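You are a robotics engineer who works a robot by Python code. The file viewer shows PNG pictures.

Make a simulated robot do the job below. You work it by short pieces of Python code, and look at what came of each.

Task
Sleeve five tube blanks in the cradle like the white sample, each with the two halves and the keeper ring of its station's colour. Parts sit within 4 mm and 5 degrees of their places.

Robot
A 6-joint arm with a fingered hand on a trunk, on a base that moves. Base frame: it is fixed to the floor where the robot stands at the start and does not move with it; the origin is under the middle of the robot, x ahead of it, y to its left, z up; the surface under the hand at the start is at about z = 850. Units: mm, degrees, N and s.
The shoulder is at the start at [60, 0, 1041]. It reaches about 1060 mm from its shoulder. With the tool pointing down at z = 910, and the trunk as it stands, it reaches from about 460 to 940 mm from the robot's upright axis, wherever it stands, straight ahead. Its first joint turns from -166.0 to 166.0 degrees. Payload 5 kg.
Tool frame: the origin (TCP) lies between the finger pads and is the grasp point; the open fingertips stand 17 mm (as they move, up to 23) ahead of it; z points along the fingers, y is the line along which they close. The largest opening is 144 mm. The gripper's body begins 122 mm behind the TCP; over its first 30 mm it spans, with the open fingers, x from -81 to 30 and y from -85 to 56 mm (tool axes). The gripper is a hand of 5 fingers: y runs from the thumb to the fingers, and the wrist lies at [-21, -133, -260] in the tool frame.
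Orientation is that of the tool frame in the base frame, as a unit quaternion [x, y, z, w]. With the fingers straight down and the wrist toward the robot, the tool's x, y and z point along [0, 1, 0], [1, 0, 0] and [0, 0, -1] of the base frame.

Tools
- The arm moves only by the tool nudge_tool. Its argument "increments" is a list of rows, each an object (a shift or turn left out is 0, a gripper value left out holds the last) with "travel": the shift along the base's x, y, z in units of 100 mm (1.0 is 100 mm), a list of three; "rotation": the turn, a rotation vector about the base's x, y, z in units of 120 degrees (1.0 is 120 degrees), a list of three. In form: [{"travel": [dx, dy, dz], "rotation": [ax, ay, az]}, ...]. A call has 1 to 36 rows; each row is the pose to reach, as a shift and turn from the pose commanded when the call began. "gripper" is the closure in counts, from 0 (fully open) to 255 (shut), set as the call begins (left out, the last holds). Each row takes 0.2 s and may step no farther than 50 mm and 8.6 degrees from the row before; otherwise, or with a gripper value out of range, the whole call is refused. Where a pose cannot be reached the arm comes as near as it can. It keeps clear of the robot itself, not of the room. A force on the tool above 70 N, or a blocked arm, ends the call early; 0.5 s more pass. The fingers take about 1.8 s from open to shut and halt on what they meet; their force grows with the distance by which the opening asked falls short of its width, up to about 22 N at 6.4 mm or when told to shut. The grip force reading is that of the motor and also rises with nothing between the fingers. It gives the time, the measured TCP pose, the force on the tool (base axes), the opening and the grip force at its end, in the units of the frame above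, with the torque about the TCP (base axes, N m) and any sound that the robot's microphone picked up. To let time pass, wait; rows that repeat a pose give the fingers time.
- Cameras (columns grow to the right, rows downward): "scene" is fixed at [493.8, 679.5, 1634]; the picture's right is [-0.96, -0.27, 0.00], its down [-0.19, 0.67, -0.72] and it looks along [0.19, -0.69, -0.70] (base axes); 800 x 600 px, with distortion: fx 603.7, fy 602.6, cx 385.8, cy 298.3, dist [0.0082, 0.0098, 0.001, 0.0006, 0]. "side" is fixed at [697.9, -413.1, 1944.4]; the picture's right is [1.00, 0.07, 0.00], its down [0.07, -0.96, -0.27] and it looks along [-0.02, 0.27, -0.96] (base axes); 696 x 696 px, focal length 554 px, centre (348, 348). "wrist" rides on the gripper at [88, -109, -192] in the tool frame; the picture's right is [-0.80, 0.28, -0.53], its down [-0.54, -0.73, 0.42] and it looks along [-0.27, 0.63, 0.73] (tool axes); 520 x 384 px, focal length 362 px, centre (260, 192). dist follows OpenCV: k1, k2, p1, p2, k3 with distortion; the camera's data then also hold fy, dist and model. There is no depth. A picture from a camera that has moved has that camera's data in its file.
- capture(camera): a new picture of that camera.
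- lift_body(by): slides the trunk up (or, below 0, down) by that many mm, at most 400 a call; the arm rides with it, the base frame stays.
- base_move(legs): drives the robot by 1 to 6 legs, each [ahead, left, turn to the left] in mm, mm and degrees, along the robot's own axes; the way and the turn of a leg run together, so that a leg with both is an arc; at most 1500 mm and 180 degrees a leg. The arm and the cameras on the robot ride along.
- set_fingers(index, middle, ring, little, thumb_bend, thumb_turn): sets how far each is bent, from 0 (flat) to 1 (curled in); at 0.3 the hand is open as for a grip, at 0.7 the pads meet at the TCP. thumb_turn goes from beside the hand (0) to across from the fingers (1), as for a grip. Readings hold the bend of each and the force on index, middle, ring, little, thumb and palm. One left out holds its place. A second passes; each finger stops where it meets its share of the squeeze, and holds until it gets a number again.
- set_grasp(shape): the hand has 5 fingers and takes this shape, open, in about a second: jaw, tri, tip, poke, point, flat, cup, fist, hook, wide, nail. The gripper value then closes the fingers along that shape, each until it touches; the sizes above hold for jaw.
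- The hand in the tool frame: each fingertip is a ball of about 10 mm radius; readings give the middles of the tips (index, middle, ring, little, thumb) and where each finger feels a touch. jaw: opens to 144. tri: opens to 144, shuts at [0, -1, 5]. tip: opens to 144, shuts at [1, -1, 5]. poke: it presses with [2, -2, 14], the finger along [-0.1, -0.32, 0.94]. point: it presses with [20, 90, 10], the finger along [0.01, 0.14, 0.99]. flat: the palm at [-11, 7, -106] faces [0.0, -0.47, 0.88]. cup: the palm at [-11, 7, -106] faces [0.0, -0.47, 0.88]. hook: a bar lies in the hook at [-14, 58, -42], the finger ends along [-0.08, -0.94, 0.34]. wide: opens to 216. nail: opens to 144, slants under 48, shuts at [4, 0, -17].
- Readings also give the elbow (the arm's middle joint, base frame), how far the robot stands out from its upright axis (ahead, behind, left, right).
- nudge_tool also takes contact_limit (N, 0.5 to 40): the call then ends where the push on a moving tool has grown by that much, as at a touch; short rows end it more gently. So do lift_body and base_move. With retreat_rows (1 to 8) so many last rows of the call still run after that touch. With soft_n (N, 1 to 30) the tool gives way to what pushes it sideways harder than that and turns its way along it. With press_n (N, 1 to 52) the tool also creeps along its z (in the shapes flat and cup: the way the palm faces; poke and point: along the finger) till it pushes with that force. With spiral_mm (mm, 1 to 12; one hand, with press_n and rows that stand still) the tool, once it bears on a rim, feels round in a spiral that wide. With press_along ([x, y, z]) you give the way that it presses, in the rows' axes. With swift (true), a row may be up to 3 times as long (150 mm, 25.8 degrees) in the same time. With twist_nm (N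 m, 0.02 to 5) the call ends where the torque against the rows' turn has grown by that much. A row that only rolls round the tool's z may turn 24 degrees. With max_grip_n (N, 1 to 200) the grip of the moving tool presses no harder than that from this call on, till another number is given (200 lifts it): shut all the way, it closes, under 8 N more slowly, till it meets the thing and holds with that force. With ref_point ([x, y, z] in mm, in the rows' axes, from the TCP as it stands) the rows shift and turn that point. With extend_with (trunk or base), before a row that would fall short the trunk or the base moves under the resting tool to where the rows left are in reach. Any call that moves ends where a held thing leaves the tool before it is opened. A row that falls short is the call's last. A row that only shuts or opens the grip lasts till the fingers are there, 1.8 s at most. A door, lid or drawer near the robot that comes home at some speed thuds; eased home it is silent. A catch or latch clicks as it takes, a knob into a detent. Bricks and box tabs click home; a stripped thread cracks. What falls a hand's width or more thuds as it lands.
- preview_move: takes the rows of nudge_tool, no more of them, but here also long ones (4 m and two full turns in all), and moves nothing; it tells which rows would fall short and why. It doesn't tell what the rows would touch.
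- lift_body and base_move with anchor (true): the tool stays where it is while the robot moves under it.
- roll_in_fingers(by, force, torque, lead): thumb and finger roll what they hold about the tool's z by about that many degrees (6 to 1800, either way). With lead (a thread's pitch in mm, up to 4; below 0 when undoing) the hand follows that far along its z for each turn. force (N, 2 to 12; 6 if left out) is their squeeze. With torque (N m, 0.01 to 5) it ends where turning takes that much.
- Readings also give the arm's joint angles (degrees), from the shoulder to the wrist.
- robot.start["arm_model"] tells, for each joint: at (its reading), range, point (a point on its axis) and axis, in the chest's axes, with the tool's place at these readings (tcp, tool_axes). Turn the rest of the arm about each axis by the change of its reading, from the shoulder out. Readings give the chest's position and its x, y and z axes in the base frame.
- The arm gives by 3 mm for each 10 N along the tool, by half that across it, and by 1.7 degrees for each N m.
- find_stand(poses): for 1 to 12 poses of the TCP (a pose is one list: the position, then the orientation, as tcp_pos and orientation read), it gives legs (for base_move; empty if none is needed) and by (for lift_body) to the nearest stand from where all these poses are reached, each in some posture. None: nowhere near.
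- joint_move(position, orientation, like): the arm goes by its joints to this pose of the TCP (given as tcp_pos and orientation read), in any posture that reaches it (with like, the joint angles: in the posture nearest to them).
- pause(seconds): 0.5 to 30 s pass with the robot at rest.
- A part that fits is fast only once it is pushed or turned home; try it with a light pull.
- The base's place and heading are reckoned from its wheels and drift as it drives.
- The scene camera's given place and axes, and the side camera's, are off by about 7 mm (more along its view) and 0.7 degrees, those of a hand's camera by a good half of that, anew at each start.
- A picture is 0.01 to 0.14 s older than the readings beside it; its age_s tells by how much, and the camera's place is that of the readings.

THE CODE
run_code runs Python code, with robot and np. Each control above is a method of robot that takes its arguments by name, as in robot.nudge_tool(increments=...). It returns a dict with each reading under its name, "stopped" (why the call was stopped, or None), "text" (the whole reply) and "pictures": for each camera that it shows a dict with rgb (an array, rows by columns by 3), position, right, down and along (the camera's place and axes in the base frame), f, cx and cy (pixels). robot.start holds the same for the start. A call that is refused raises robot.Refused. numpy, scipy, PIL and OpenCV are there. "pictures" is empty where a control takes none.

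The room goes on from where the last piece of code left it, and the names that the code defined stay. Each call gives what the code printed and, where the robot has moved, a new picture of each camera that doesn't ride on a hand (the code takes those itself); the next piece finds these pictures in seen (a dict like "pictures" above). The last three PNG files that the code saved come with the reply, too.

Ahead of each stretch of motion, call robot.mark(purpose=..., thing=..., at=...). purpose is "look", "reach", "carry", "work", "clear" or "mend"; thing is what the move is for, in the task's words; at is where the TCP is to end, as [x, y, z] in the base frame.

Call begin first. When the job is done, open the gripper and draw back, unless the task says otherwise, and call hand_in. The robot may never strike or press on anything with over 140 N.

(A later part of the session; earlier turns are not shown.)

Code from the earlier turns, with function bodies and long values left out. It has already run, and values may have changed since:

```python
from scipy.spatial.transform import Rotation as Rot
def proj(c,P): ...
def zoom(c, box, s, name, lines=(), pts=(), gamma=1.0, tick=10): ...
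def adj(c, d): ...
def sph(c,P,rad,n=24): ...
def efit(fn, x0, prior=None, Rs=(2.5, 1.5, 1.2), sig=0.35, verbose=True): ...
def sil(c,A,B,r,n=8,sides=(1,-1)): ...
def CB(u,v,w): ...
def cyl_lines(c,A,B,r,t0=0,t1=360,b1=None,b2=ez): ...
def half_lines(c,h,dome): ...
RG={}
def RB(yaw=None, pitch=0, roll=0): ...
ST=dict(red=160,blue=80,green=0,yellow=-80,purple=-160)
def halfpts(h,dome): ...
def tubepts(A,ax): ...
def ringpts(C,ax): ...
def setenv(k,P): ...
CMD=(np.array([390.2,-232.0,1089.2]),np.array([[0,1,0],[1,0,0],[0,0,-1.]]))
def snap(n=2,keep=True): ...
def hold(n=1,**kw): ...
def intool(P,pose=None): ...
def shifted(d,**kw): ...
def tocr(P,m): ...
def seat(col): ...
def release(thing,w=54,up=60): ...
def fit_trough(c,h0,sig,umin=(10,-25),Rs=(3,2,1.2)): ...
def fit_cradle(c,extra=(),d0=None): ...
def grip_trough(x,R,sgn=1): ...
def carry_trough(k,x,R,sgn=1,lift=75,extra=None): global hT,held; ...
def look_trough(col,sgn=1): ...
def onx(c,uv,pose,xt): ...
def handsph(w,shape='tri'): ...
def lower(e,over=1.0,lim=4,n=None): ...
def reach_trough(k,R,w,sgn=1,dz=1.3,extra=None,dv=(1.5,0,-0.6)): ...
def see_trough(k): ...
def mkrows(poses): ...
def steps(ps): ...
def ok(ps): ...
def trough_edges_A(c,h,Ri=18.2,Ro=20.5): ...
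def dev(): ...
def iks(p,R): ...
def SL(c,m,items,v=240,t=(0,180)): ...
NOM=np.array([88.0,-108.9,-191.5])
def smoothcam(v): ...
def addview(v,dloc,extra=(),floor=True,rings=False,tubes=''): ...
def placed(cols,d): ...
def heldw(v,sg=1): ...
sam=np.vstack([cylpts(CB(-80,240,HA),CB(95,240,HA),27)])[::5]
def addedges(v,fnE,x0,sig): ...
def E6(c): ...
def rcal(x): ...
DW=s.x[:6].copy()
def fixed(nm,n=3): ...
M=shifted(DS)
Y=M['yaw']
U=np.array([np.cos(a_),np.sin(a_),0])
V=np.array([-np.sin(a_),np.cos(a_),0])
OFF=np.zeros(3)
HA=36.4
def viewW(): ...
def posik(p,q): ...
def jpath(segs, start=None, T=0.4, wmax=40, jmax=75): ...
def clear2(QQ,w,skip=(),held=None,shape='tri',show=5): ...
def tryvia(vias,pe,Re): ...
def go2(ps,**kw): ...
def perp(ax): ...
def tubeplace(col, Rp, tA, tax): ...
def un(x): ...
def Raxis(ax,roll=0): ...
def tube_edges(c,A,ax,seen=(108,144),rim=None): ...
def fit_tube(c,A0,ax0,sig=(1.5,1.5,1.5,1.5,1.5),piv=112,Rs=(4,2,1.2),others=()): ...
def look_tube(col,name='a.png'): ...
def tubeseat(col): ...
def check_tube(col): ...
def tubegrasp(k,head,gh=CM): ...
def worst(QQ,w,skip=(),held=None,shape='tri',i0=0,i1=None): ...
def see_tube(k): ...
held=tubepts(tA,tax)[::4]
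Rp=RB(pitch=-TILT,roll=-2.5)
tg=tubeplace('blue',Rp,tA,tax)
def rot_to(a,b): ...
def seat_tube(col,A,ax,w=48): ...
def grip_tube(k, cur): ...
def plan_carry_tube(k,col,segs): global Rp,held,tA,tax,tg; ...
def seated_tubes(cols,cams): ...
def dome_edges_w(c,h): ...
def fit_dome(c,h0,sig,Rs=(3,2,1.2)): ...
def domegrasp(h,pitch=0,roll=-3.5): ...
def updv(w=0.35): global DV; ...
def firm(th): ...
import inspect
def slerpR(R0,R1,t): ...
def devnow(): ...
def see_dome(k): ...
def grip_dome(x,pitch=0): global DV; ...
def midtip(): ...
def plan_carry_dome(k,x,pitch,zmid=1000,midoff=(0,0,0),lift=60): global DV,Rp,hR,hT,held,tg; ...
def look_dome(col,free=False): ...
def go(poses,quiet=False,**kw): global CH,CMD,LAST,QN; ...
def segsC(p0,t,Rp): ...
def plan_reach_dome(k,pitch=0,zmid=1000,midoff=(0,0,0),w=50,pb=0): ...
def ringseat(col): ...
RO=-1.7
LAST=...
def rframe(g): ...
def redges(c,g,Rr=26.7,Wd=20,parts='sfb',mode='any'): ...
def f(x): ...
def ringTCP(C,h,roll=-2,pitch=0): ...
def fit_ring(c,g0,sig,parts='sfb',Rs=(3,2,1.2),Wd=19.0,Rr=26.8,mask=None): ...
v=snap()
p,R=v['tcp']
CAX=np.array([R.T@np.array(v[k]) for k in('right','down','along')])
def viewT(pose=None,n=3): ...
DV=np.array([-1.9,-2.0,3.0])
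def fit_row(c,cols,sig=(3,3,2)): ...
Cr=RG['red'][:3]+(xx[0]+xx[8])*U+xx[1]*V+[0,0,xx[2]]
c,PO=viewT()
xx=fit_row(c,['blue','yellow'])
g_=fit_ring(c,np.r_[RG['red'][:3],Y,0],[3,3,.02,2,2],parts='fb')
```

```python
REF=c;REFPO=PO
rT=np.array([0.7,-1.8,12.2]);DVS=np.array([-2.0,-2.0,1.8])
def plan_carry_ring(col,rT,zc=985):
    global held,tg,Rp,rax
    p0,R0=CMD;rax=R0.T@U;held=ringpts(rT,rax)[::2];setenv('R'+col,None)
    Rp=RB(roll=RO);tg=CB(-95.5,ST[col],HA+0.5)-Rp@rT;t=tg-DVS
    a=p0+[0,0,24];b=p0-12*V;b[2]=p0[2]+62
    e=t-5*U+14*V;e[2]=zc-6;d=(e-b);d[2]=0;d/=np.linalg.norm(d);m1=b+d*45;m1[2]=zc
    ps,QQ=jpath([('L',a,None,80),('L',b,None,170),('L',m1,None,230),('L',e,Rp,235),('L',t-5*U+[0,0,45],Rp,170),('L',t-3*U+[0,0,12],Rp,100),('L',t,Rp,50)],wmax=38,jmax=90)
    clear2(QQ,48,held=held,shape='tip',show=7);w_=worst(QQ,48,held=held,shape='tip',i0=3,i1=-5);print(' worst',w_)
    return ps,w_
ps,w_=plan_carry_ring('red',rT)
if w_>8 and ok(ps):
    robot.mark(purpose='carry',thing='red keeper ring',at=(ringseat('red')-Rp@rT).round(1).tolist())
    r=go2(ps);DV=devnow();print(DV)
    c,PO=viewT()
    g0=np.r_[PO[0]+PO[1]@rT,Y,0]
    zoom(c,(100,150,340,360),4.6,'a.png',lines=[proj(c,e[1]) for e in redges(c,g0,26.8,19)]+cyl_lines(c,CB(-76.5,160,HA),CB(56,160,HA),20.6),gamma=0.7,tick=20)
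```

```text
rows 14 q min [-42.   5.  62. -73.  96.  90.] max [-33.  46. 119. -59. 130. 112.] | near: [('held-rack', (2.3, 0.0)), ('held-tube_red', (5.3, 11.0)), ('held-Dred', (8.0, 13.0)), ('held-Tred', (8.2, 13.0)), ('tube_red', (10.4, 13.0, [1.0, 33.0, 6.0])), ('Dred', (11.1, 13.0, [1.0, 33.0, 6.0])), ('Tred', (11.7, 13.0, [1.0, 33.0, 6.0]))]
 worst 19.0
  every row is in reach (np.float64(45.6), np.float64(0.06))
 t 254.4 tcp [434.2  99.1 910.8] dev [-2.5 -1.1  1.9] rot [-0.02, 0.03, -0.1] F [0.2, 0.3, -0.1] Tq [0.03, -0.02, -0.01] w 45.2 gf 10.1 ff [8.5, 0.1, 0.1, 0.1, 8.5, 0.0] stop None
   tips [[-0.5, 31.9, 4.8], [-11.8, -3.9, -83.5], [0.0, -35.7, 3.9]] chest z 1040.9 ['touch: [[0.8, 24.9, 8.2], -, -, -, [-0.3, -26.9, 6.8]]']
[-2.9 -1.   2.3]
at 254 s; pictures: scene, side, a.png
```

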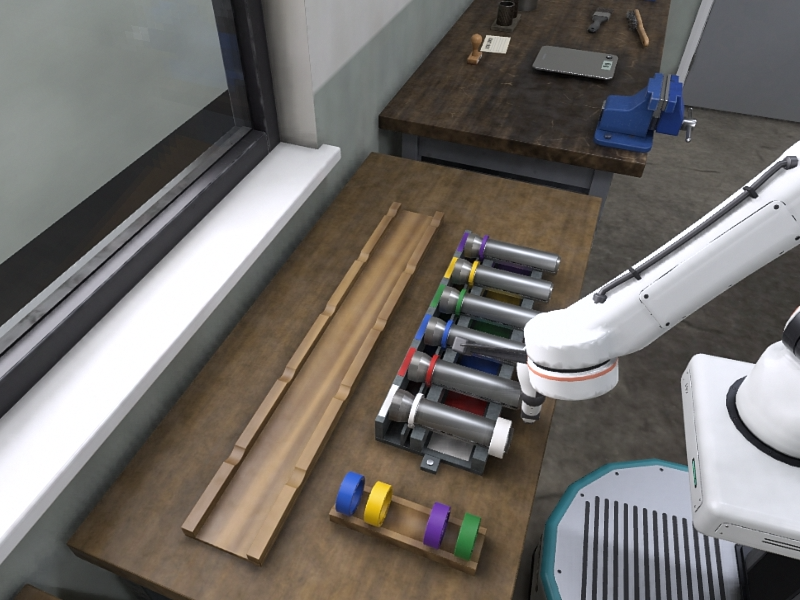

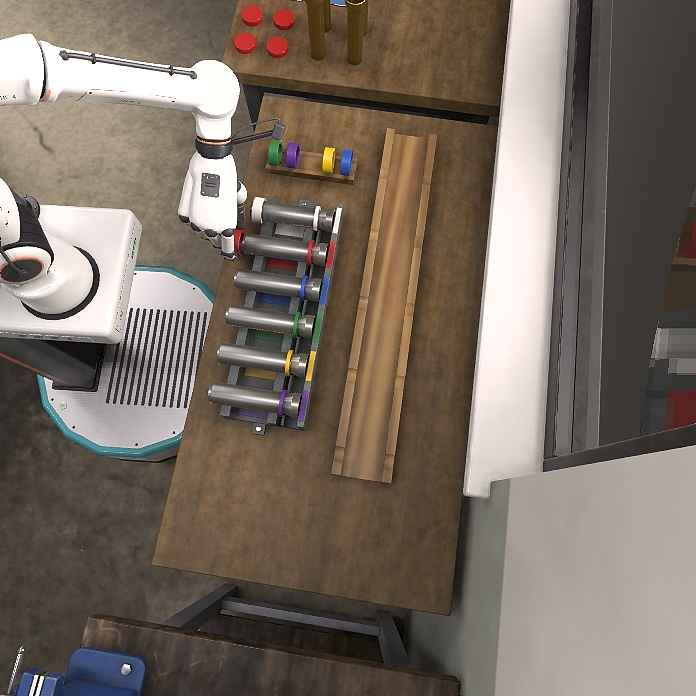

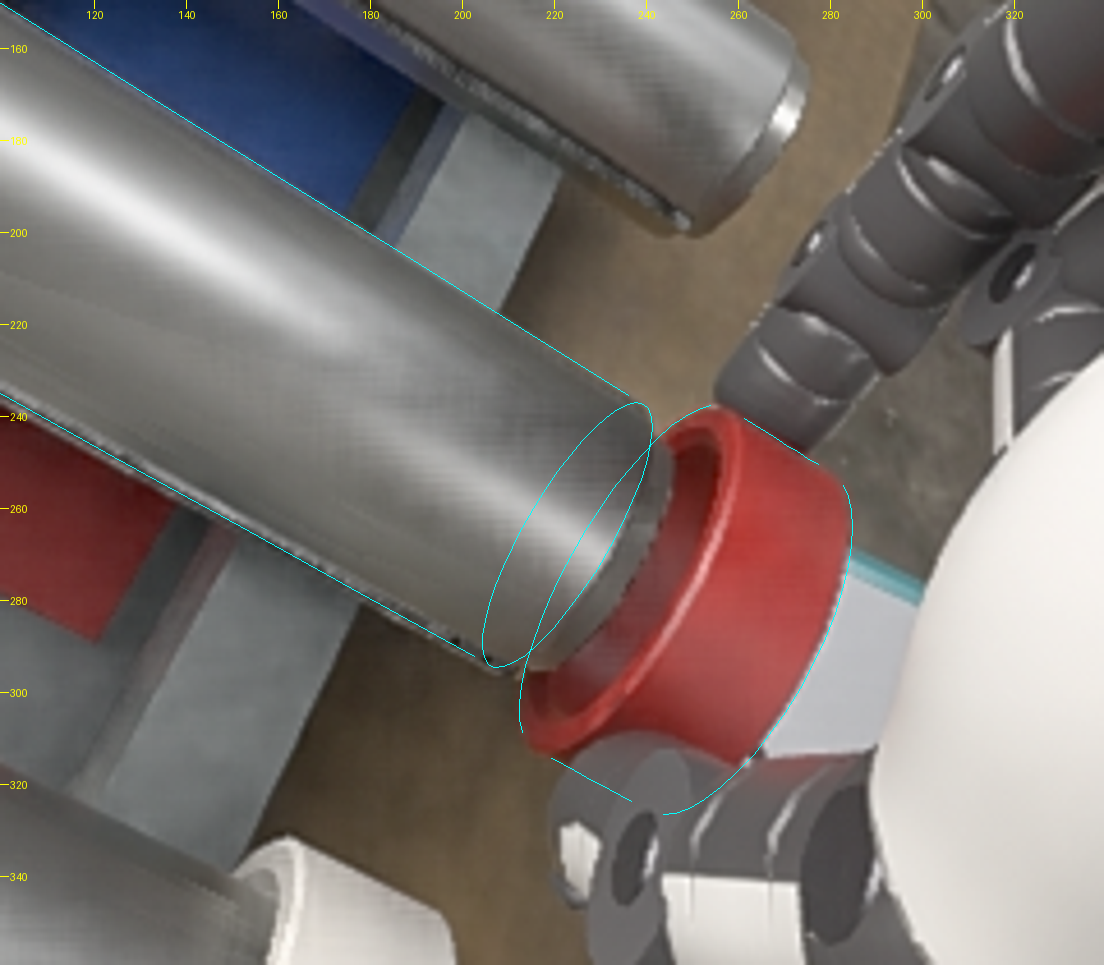

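```python
def thumbmask(p): return ~((np.hypot(p[:,0]-238,p[:,1]-329)<25)|((p[:,1]>311)&(p[:,0]>238)))
def allparts():
    return [sam]+[tubepts(*tubeseat(k_))[::7] for k_ in ST]+[halfpts(seat(k_),True)[::3] for k_ in ST]+placed(list(ST),OFF)+[ringpts(ringseat(k_),U)[::2] for k_ in RDONE]
RDONE=[]
def fit_sleeve(c,col,d):
    # silhouettes of this sleeve; x: dv,dw at the free end, yaw, radius
    m=shifted(d);A0=CB(-76.5,ST[col],HA)+d[:3];v_=c['position']-A0;v_-=U*(v_@U);ray=v_/np.linalg.norm(v_);n=np.cross(ray,U);n*=np.sign(n@V)
    def f(x):
        ax=U+np.radians(x[1])*n;A=A0+x[0]*n
        return [(c,e,'any') for e in sil(c,A+ax*3,A+ax*85,x[2],30)]
    x0=np.array([0,0,20.6]);x,s=efit(f,x0,lambda x:(x-x0)/[2,.5,.3],Rs=(2.5,1.5,1.2),verbose=False);fit_sleeve.L=[proj(c,e[1]) for e in f(x)]
    return A0+x[0]*n,n,ray,x
def fit_held_ring(c,PO,rT):
    p,R=PO;g0=np.r_[p+R@rT,Y,0]
    def mask(q):
        # away from thumb and from the sleeve in front of the face
        a=proj(c,np.array([g0[:3]+U*15,g0[:3]+U*100]));t=(a[1]-a[0])/np.linalg.norm(a[1]-a[0]);rel=q-a[0];s_=rel@t;l_=np.abs(rel@[t[1],-t[0]])
        return thumbmask(q)&~((s_>-14)&(l_<35.5))
    return fit_ring(c,g0,[1.5,1.5,.02,1.5,1.5],mask=mask,Rs=(2,1.5,1.2))
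def look_ring(col,show=True):
    global RM
    c,PO=viewT();p,R=PO
    d,L=fit_cradle(c,[held@R.T+p]+allparts(),np.zeros(4))
    A,n,ray,xs=fit_sleeve(c,col,d);g_=fit_held_ring(c,PO,rT);C,ax,_,_=rframe(g_)
    e=C-A
    print(' cradle off',d.round(2).tolist(),'sleeve n,yaw,r',xs.round(2).tolist(),'| ring in tool',intool(C,PO).round(2).tolist(),'yaw,pitch',(g_[3:]-[Y,0]).round(2).tolist())
    print(' ring from sleeve end: u %.2f v %.2f w %.2f | across ray %.2f along ray %.2f'%(e@U,e@V,e[2],e@n,e@ray),'ray',(ray@V).round(2),ray[2].round(2))
    if show: zoom(c,(60,60,340,360),3.7,'a.png',lines=L+fit_sleeve.L+fit_ring.L,gamma=0.7,tick=20)
    RM=dict(c=c,PO=PO,d=d,A=A,n=n,ray=ray,g=g_);return e
e=look_ring('red')
cc=dict(REF);print('ref',intool(fit_held_ring(REF,REFPO,rT)[:3],REFPO).round(2).tolist())
d2=fixed('side',4);gS=np.r_[CB(-76.5,160,HA)+e,Y,0]
u=proj(d2,gS[:3])[0];zoom(d2,(u[0]-20,u[1]-25,u[0]+40,u[1]+25),18,'b.png',lines=[proj(d2,e_[1]) for e_ in redges(d2,gS,26.8,19)]+cyl_lines(d2,CB(-76.5,160,HA),CB(56,160,HA),20.6),gamma=.7)
zoom(d2,(u[0]-20,u[1]-25,u[0]+40,u[1]+25),18,'c.png',gamma=.7)
```

```text
cradle off [-0.53, 0.9, -0.36, 0.09] sleeve n,yaw,r [-0.32, 0.01, 21.1] | ring in tool [0.76, -2.07, 12.19] yaw,pitch [-0.13, -0.95]
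 ring from sleeve end: u -19.28 v 0.67 w 1.19 | across ray 0.02 along ray 1.37 ray 0.48 0.88
ref [0.81, -1.52, 12.21]
at 254 s; pictures: a.png, b.png, c.png
```

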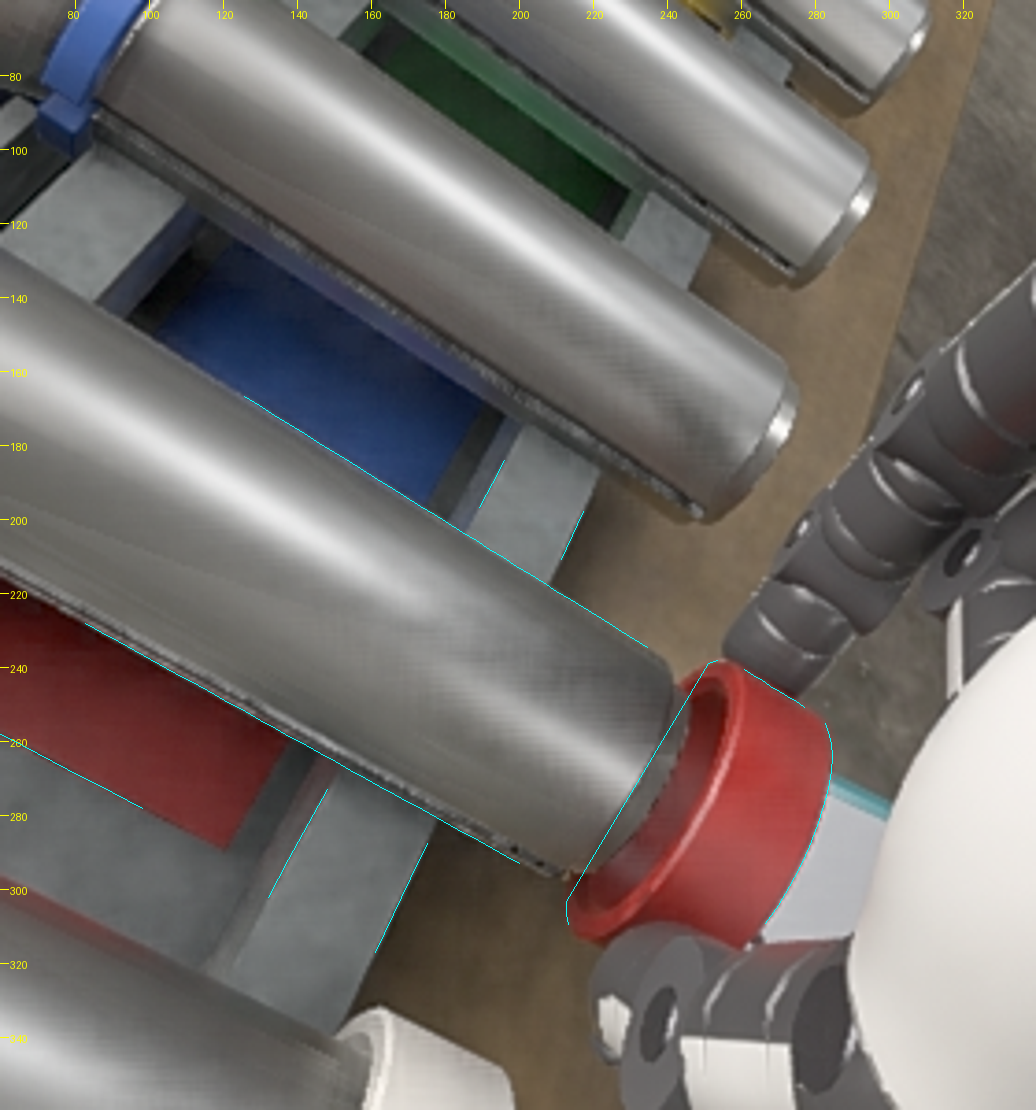

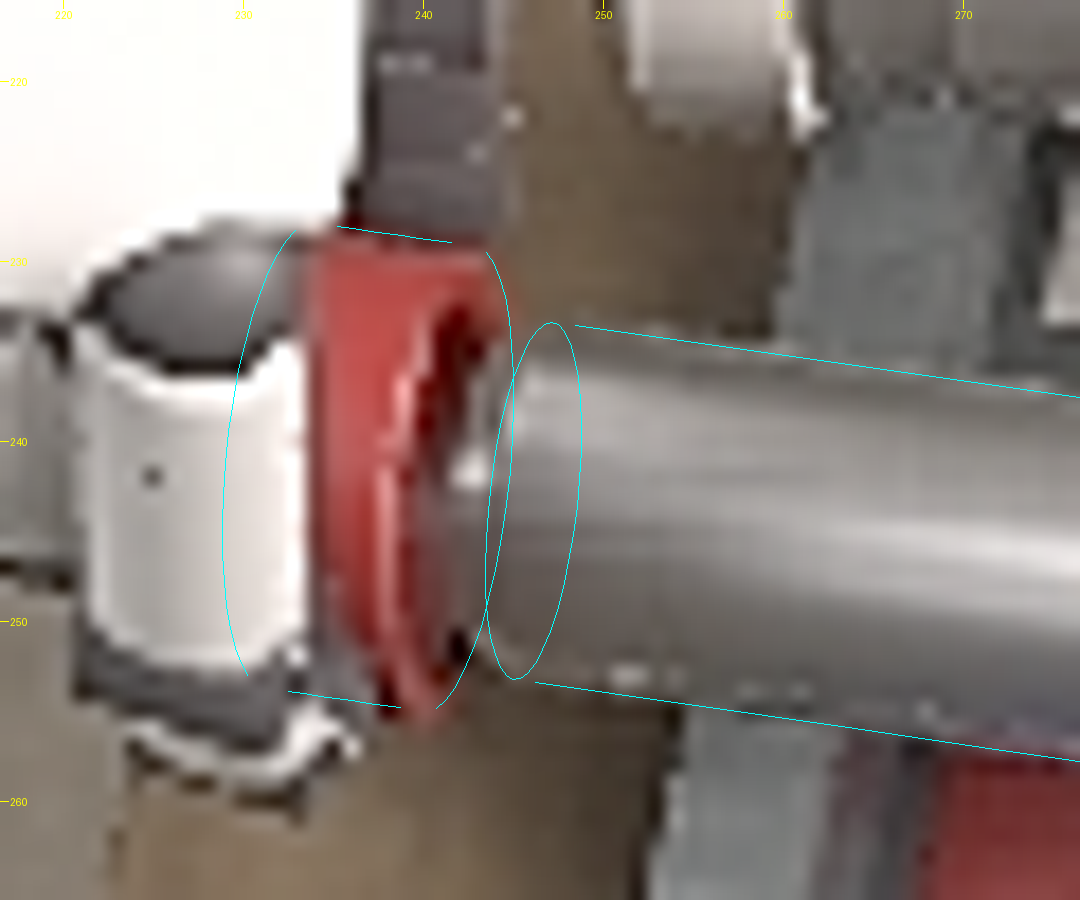

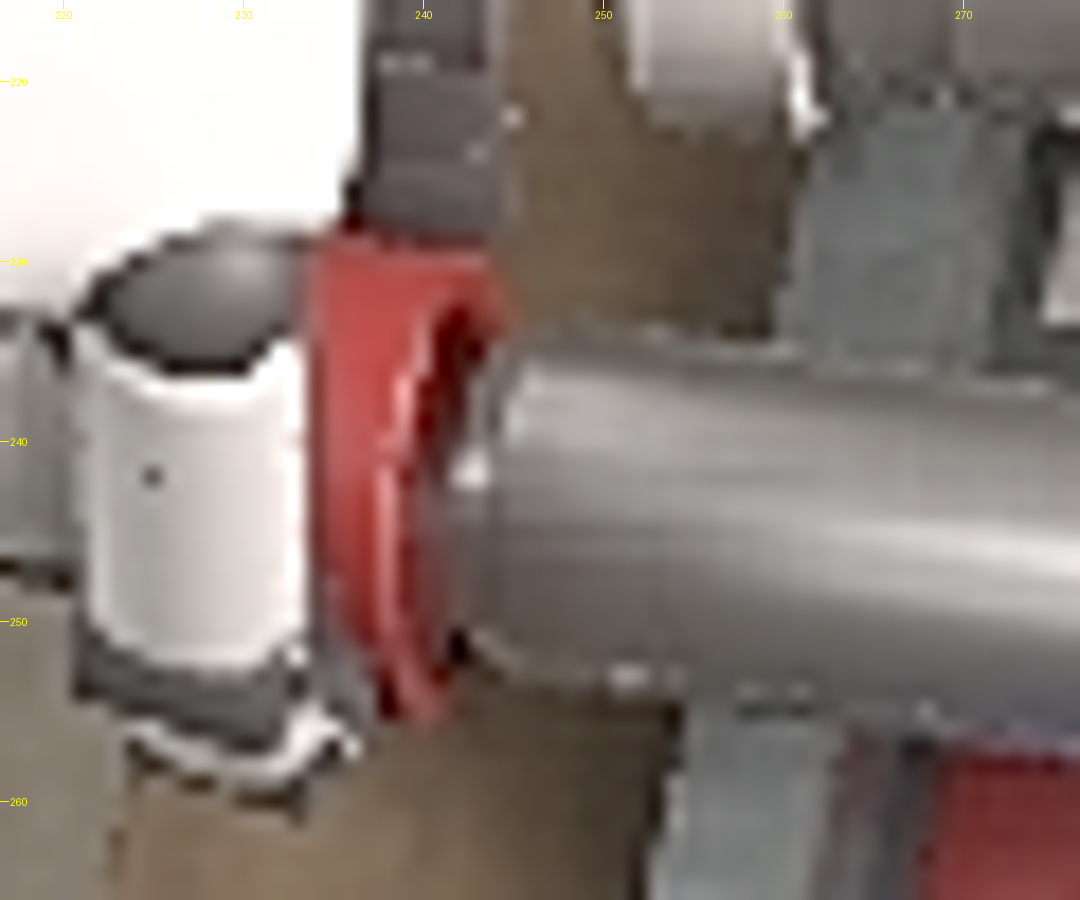

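```python
C0=RM['c'];PO0=RM['PO']
robot.mark(purpose='work',thing='red keeper ring',at=(CMD[0]+DV+30.5*U).round(1).tolist())
p0=CMD[0]-0.2*RM['ray']
r=go([(p0+s_*U,CMD[1]) for s_ in (3.5,7.5,10,12.5,16)],contact_limit=2.5)
c,PO=viewT()
zoom(c,(20,60,340,360),3.4,'a.png',lines=[proj(c,e_[1]) for e_ in redges(c,np.r_[PO[0]+PO[1]@rT,Y,0],26.8,19)],gamma=0.7,tick=20)
d2=fixed('side',4);u=proj(d2,CB(0,160,HA))[0];zoom(d2,(u[0]-55,u[1]-35,u[0]+60,u[1]+35),9,'b.png',lines=half_lines(d2,seat('red'),True),gamma=.7)
```

```text
t 255.9 tcp [451.   96.5 910. ] dev [-1.6 -2.1  1.3] rot [-0.02, 0.03, -0.1] F [0.6, 0.3, 0.3] Tq [0.03, 0.0, -0.03] w 45.3 gf 9.8 ff [8.4, 0.0, 0.0, 0.0, 9.5, 0.0] stop None
   tips [[-0.5, 31.9, 4.8], [-11.8, -3.9, -83.5], [0.0, -35.7, 3.9]] chest z 1041.0 ['touch: [[0.1, 24.9, 7.2], -, -, -, [-0.1, -26.9, 6.1]]']
at 256 s; pictures: scene, side, a.png, b.png
```

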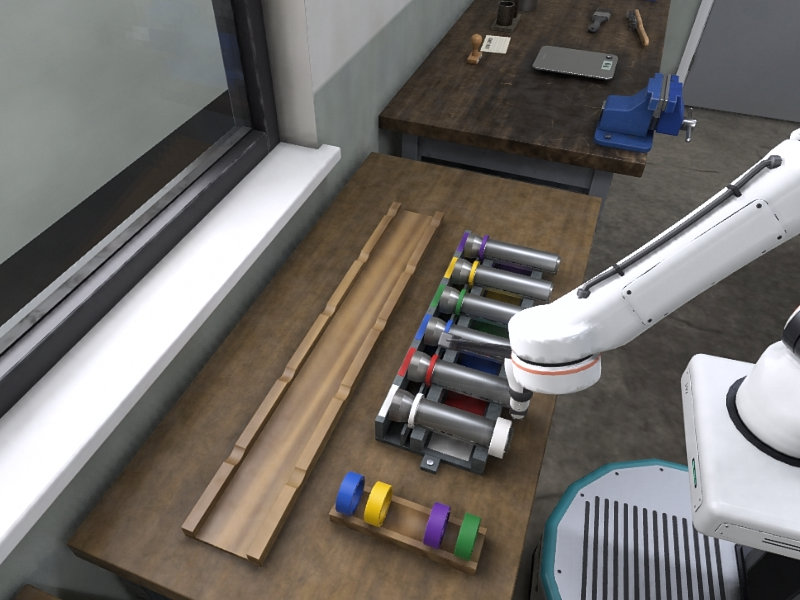

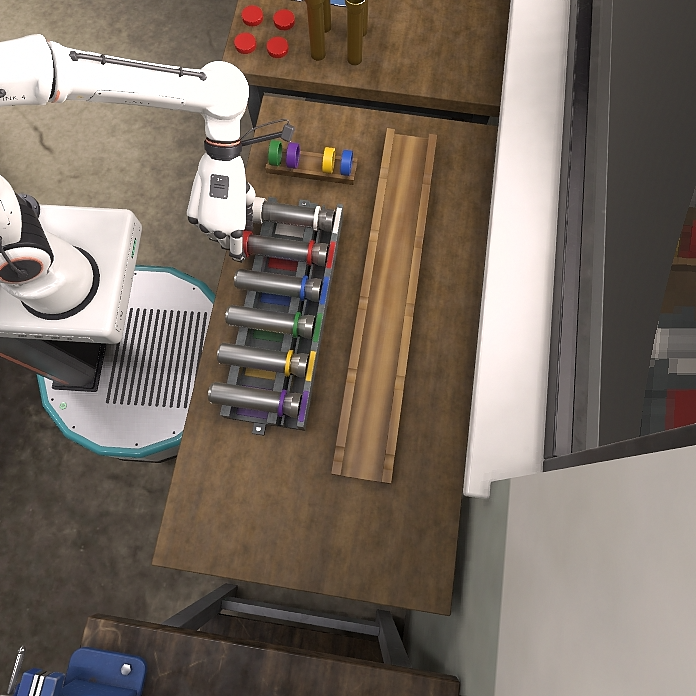

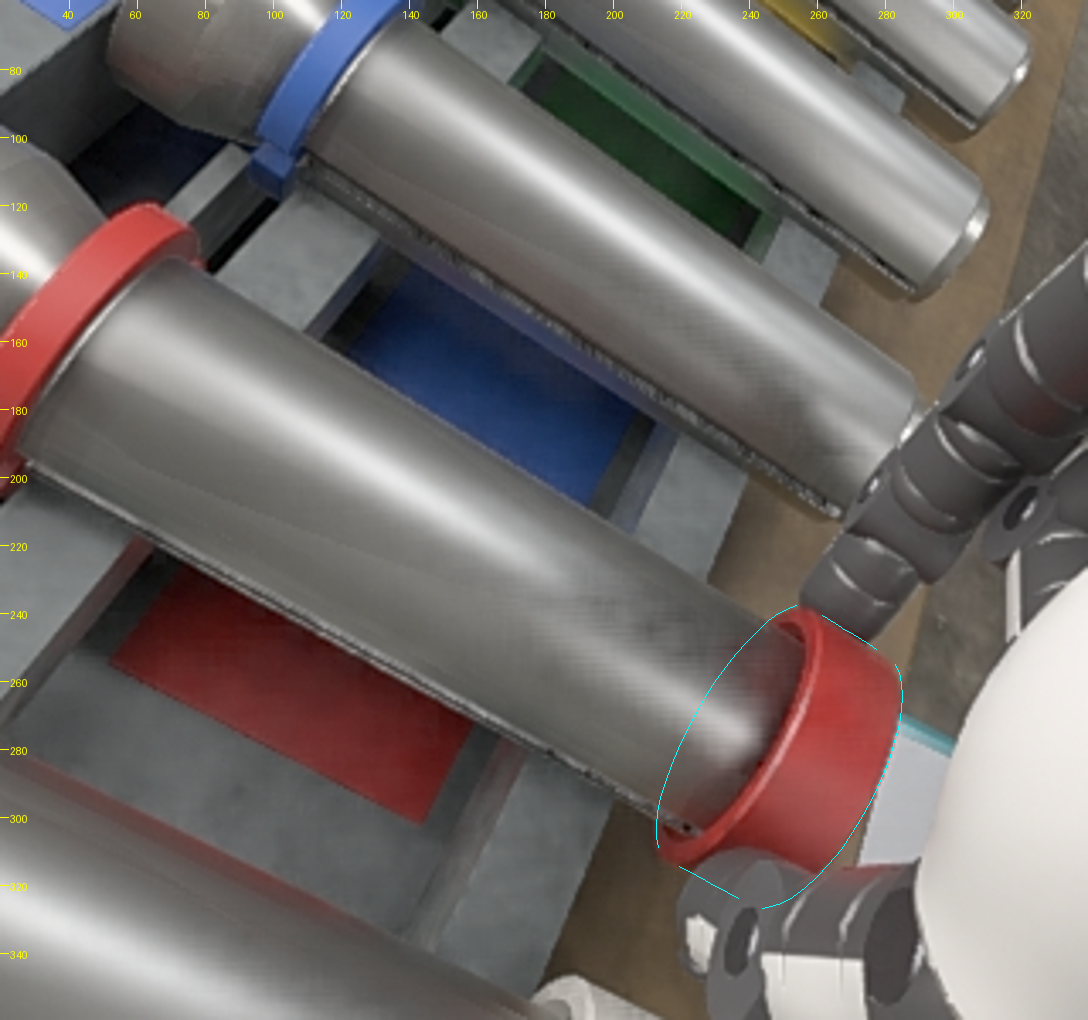

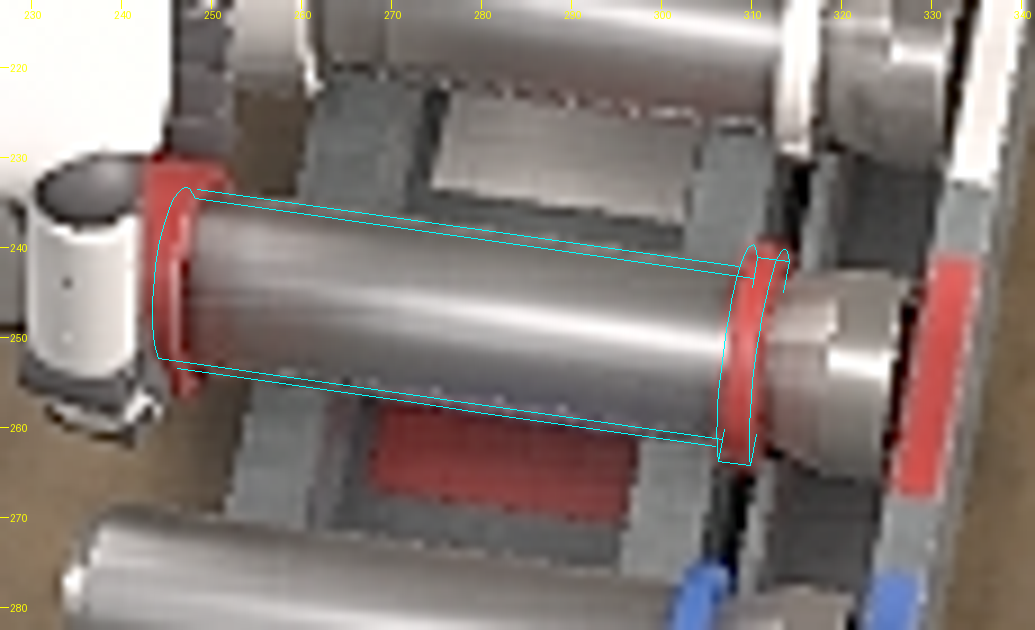

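```python
r=go([(p0+s_*U,CMD[1]) for s_ in (20.5,25,28.5,31.5)],contact_limit=2.5)
def check_ring(col):
    c,PO=viewT();p,R=PO
    d,L=fit_cradle(c,[held@R.T+p]+allparts(),np.zeros(4));m=shifted(d)
    g0=np.r_[ringseat(col)+d[:3],Y,0]
    def mask(q):
        a=proj(c,np.array([g0[:3]+U*15,g0[:3]+U*100]));t=(a[1]-a[0])/np.linalg.norm(a[1]-a[0]);rel=q-a[0]
        return thumbmask(q)&~((rel@t>-14)&(np.abs(rel@[t[1],-t[0]])<36))
    g_=fit_ring(c,g0,[3,.7,.02,1.5,1.5],mask=mask,Rs=(4,2,1.2))
    print(' cradle off',d.round(2).tolist(),'ring in cradle',tocr(g_[:3],m).round(2).tolist(),(g_[3:]-[Y,0]).round(1).tolist(),'in tool',intool(g_[:3],PO).round(1).tolist())
    h=seat(col)+np.r_[d[:3],0,0,0]
    zoom(c,(10,60,340,370),3.3,'a.png',lines=L+fit_ring.L+half_lines(c,h,True),gamma=0.7,tick=20)
    d2=fixed('side',3);u=proj(d2,CB(0,ST[col],HA))[0];zoom(d2,(u[0]-55,u[1]-35,u[0]+60,u[1]+35),9,'b.png',lines=half_lines(d2,seat(col),True),gamma=.7)
    return tocr(g_[:3],m)
check_ring('red')
```

```text
t 257.2 tcp [465.6  94.6 912.7] dev [-2.5 -2.5  4. ] rot [-0.01, 0.15, -0.11] F [-0.1, 0.0, -0.3] Tq [0.05, 0.01, -0.02] w 45.6 gf 10.2 ff [8.8, 0.0, 0.1, 0.0, 9.5, 0.1] stop None
   tips [[-0.5, 31.9, 4.8], [-11.8, -3.9, -83.5], [-0.8, -34.8, 3.9]] chest z 1041.0 ['touch: [[0.4, 24.1, 6.9], -, -, -, [-1.5, -26.8, 7.2]]']
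 cradle off [-0.5, 1.18, -1.32, 0.13] ring in cradle [-64.86, 159.32, 36.4] [0.3, -1.1] in tool [-0.2, -1.3, 14.3]
at 258 s; pictures: scene, side, a.png, b.png
```

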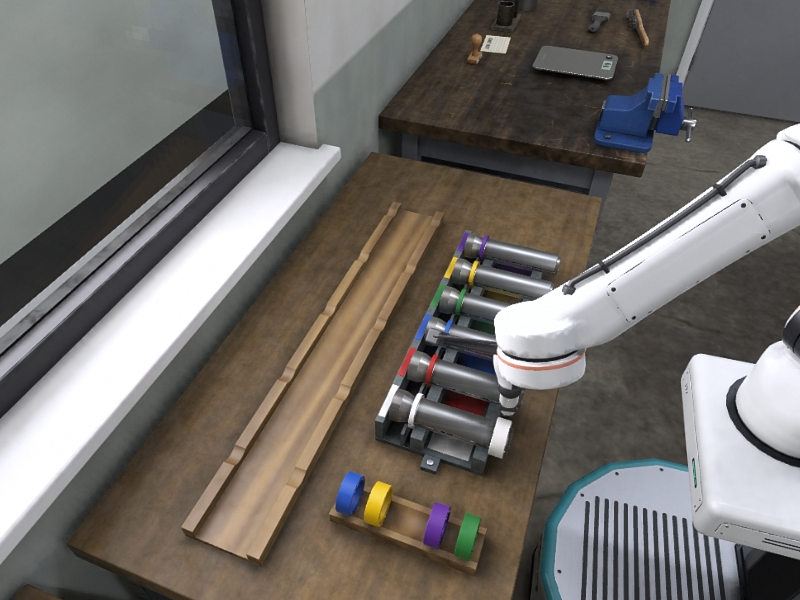

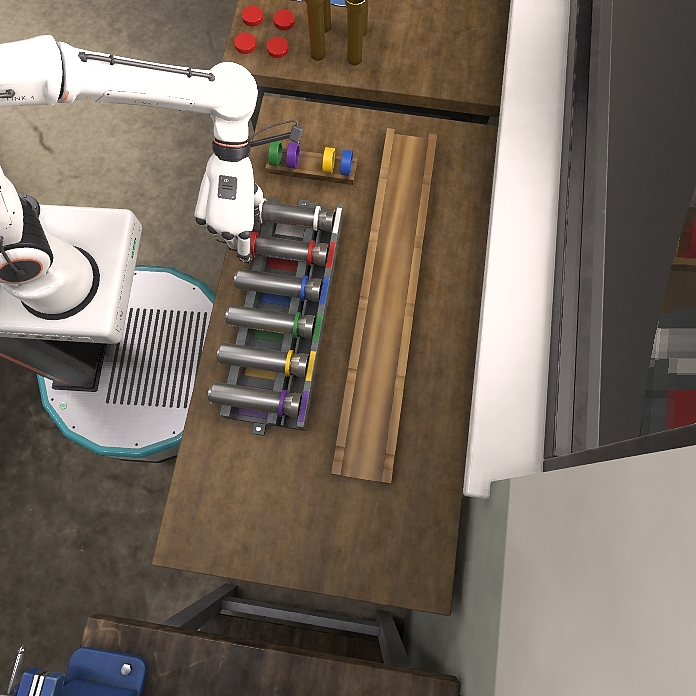

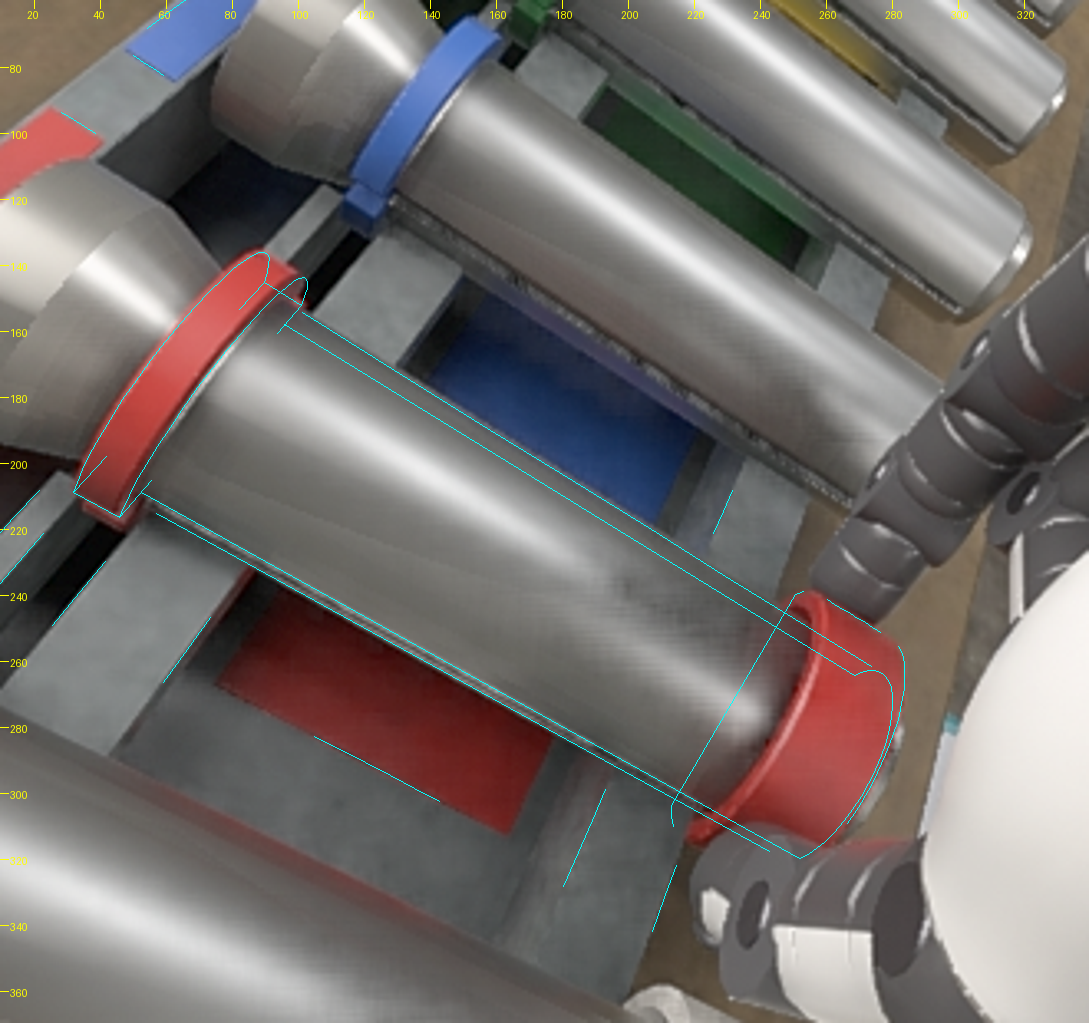

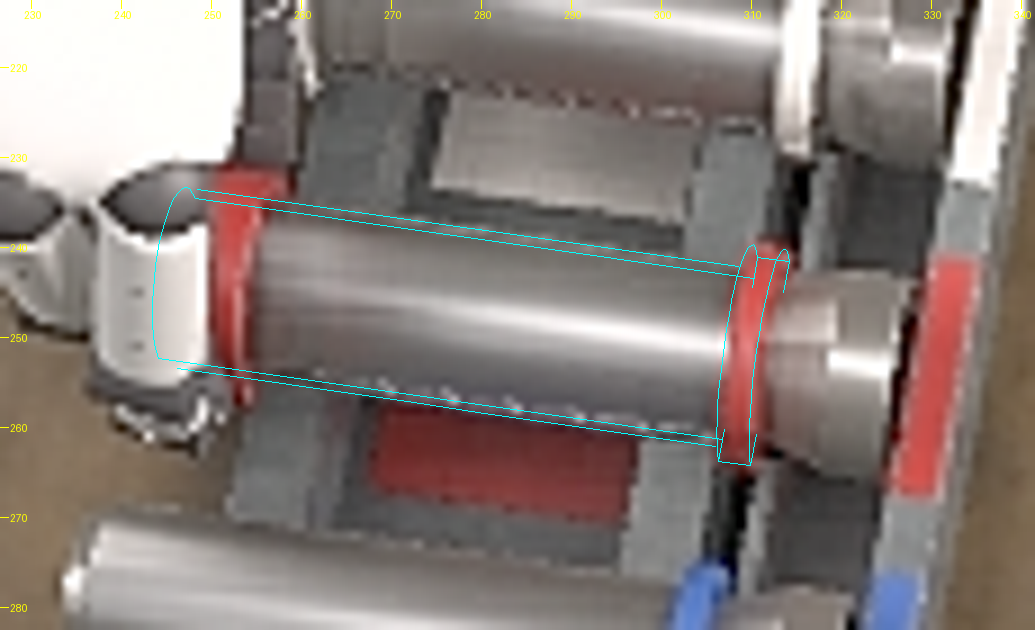

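```python
r=release('red keeper ring',w=55)
check_ring('red');RDONE.append('red');setenv('Rred',ringpts(ringseat('red'),U))
DVR=np.array([-1.9,-2.4,3.0]);HG=7.3
def ringTCP(C,h,roll=-2,pitch=0):
    R=RB(pitch=pitch,roll=roll);return np.array(C)-R@[0.5,-1.7,4.9+h],R
def plan_reach_ring(col,zc=980,stop=16,w=55):
    g,R=ringTCP(RG[col][:3],HG,RO);gc=g-DVR;p0=CMD[0];d=gc-p0;d[2]=0;d/=np.linalg.norm(d)
    b=p0+10*d;b[2]=p0[2]+55;e=gc-22*d;e[2]=gc[2]+62
    ps,QQ=jpath([('L',p0+[0,0,26],None,90),('L',b,None,190),('L',e,R,235),('L',gc+[0,0,38],R,150),('L',gc+[0,0,stop],R,80)],wmax=40,jmax=90)
    clear2(QQ,w,shape='tip',show=7);w_=worst(QQ,w,shape='tip',i0=3,i1=-3);print(' worst',w_);return ps,w_,g
ps,w_,g=plan_reach_ring('blue');ok(ps)
```

```text
t 259.0 tcp [465.5  94.2 912.9] dev [-2.6 -2.9  4.2] rot [-0.02, 0.03, -0.1] F [0.5, 0.5, -0.3] Tq [-0.02, -0.02, -0.01] w 53.9 gf 0.0 ff [0.1, 0.0, 0.0, 0.0, 0.0, 0.1] stop None
   tips [[-0.3, 36.6, 5.7], [-12.3, -4.8, -68.8], [-0.4, -38.4, 4.5]] chest z 1041.0 []
 cradle off [-0.81, 1.44, -1.58, 0.1] ring in cradle [-64.97, 159.83, 36.4] [0.6, 0.6] in tool [-0.5, -2.1, 14.6]
 rows 13 q min [-38.  11.  35. -86.  97.  72.] max [-31.  60. 114. -60. 144. 109.] | near: [('Rred', (1.4, 0.0, [1.0, 37.0, 6.0])), ('sample', (3.9, 0.0, [0.0, -44.0, -8.0])), ('Rblue', (4.4, 12.0, [1.0, 37.0, 6.0])), ('Dred', (7.2, 0.0, [1.0, 37.0, 6.0])), ('Dblue', (7.4, 0.0, [2.0, 53.0, -9.0])), ('cradle', (8.4, 0.0, [0.0, -39.0, 4.0])), ('Tred', (9.0, 0.0, [1.0, 37.0, 6.0]))]
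 worst 25.1
  every row is in reach (np.float64(43.5), np.float64(0.2))
at 259 s; pictures: scene, side, a.png, b.png
```

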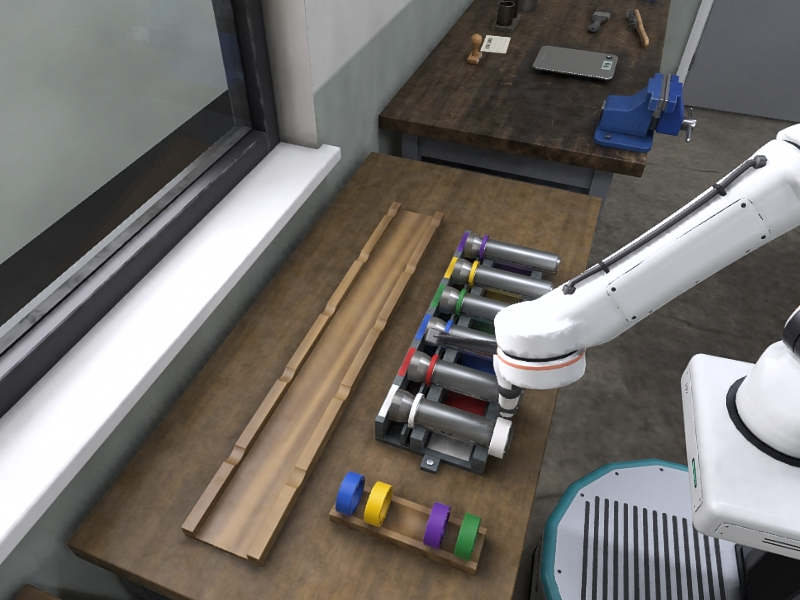

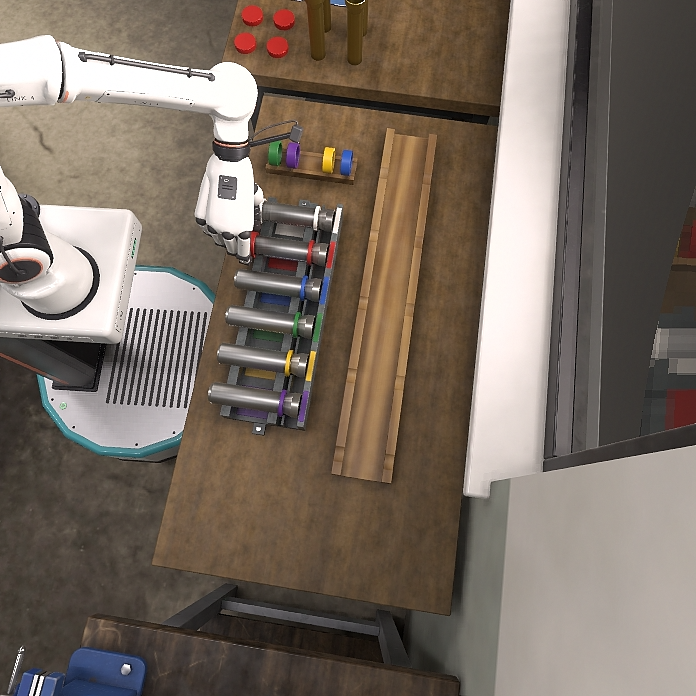

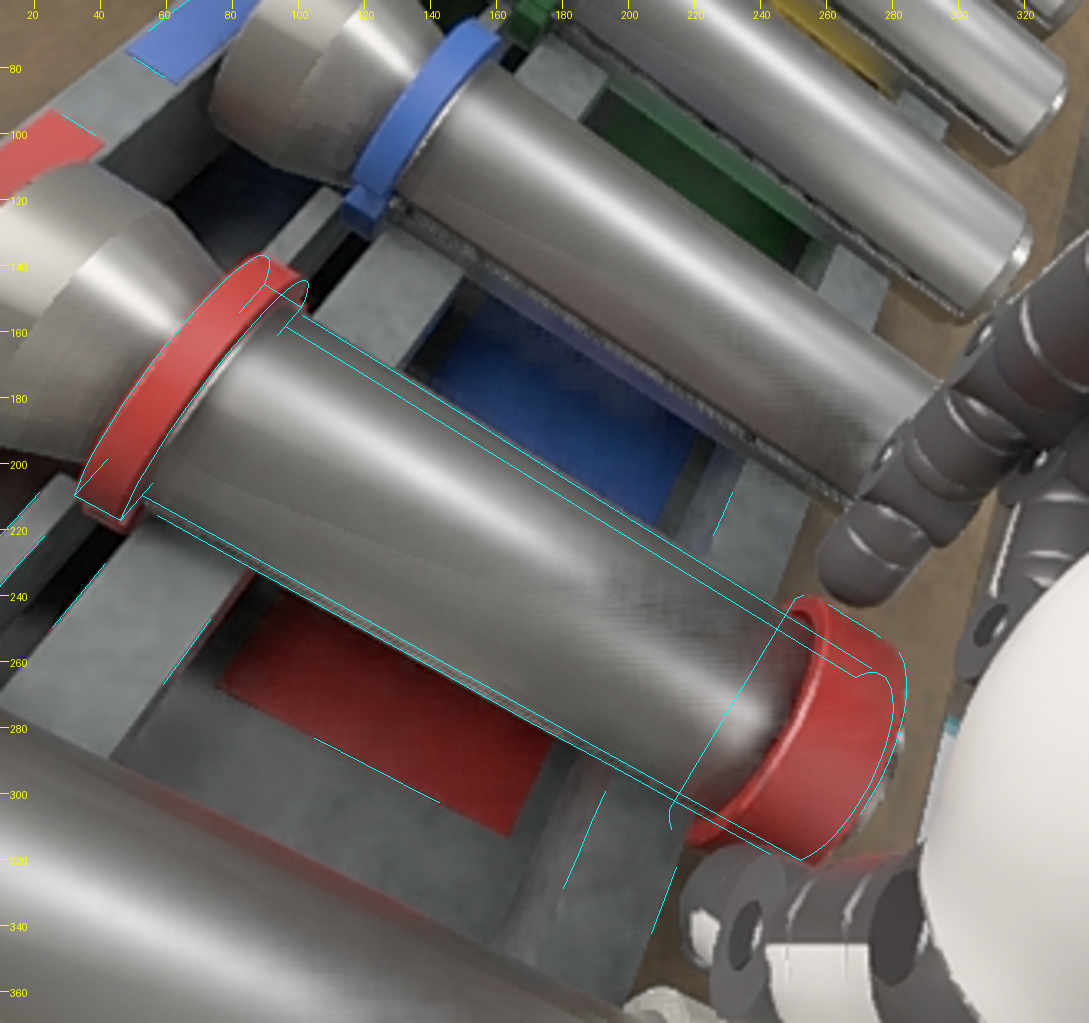

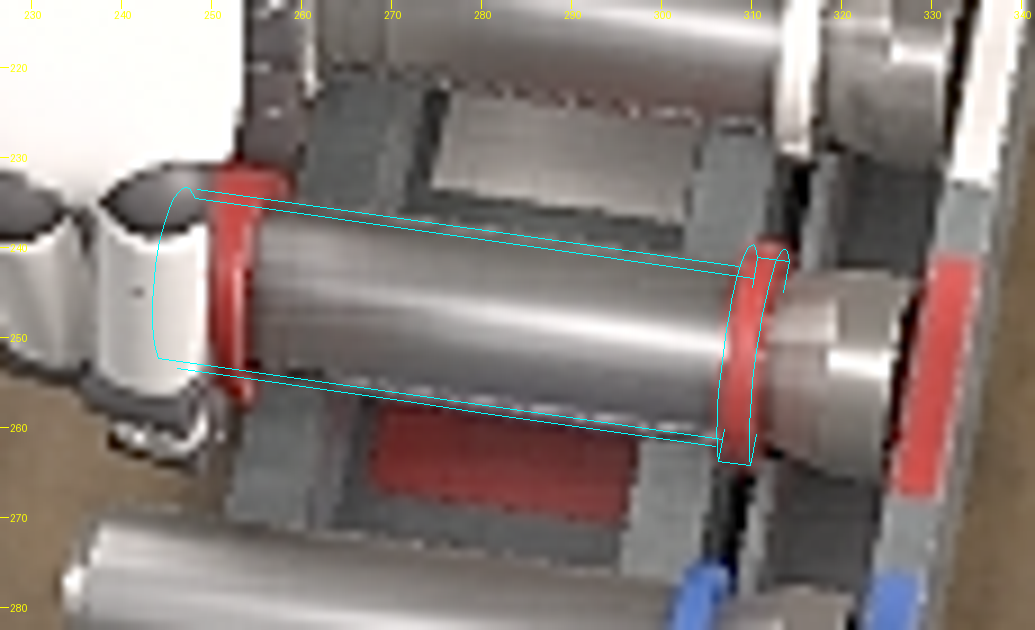

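```python
def see_ring(col,others=()):
    global DV
    DV=0.5*(DVR+devnow());c,PO=viewT()
    g_=fit_ring(c,np.r_[RG[col][:3],Y,0],[3,3,.02,1,1],mask=thumbmask);t_=intool(g_[:3],PO)
    g2=fit_ring(c,np.r_[RG[col][:3],Y,0],[3,3,3,1,1],mask=thumbmask)
    print(' dev',devnow().round(1),'ring off',tocr(g_[:3],M)-tocr(RG[col][:3],M),'in tool',t_.round(2).tolist(),'free depth',intool(g2[:3],PO).round(2).tolist(),(g_[3:]-[Y,0]).round(1))
    zoom(c,(120,170,340,375),5,'a.png',lines=fit_ring.L,gamma=0.7,tick=20);return g_
if w_>8:
    robot.mark(purpose='reach',thing='blue keeper ring',at=g.round(1).tolist())
    r=go2(ps);g_=see_ring('blue')
```

```text
t 262.2 tcp [649.6 309.6 918.6] dev [-1.4 -2.7  2.7] rot [-0.01, 0.15, -0.11] F [-0.2, -0.2, -0.2] Tq [-0.04, 0.02, -0.04] w 53.9 gf 0.1 ff [0.0, 0.0, 0.0, 0.0, 0.0, 0.0] stop None
   tips [[-0.3, 36.6, 5.7], [-11.4, -6.3, -68.4], [-0.4, -38.4, 4.5]] chest z 1040.4 []
 dev [-1.8 -2.9  3.3] ring off [0.3 1.3 0. ] in tool [0.77, -3.76, 28.28] free depth [0.88, -3.9, 28.01] [ 0.4 -0.6]
at 262 s; pictures: scene, side, a.png
```

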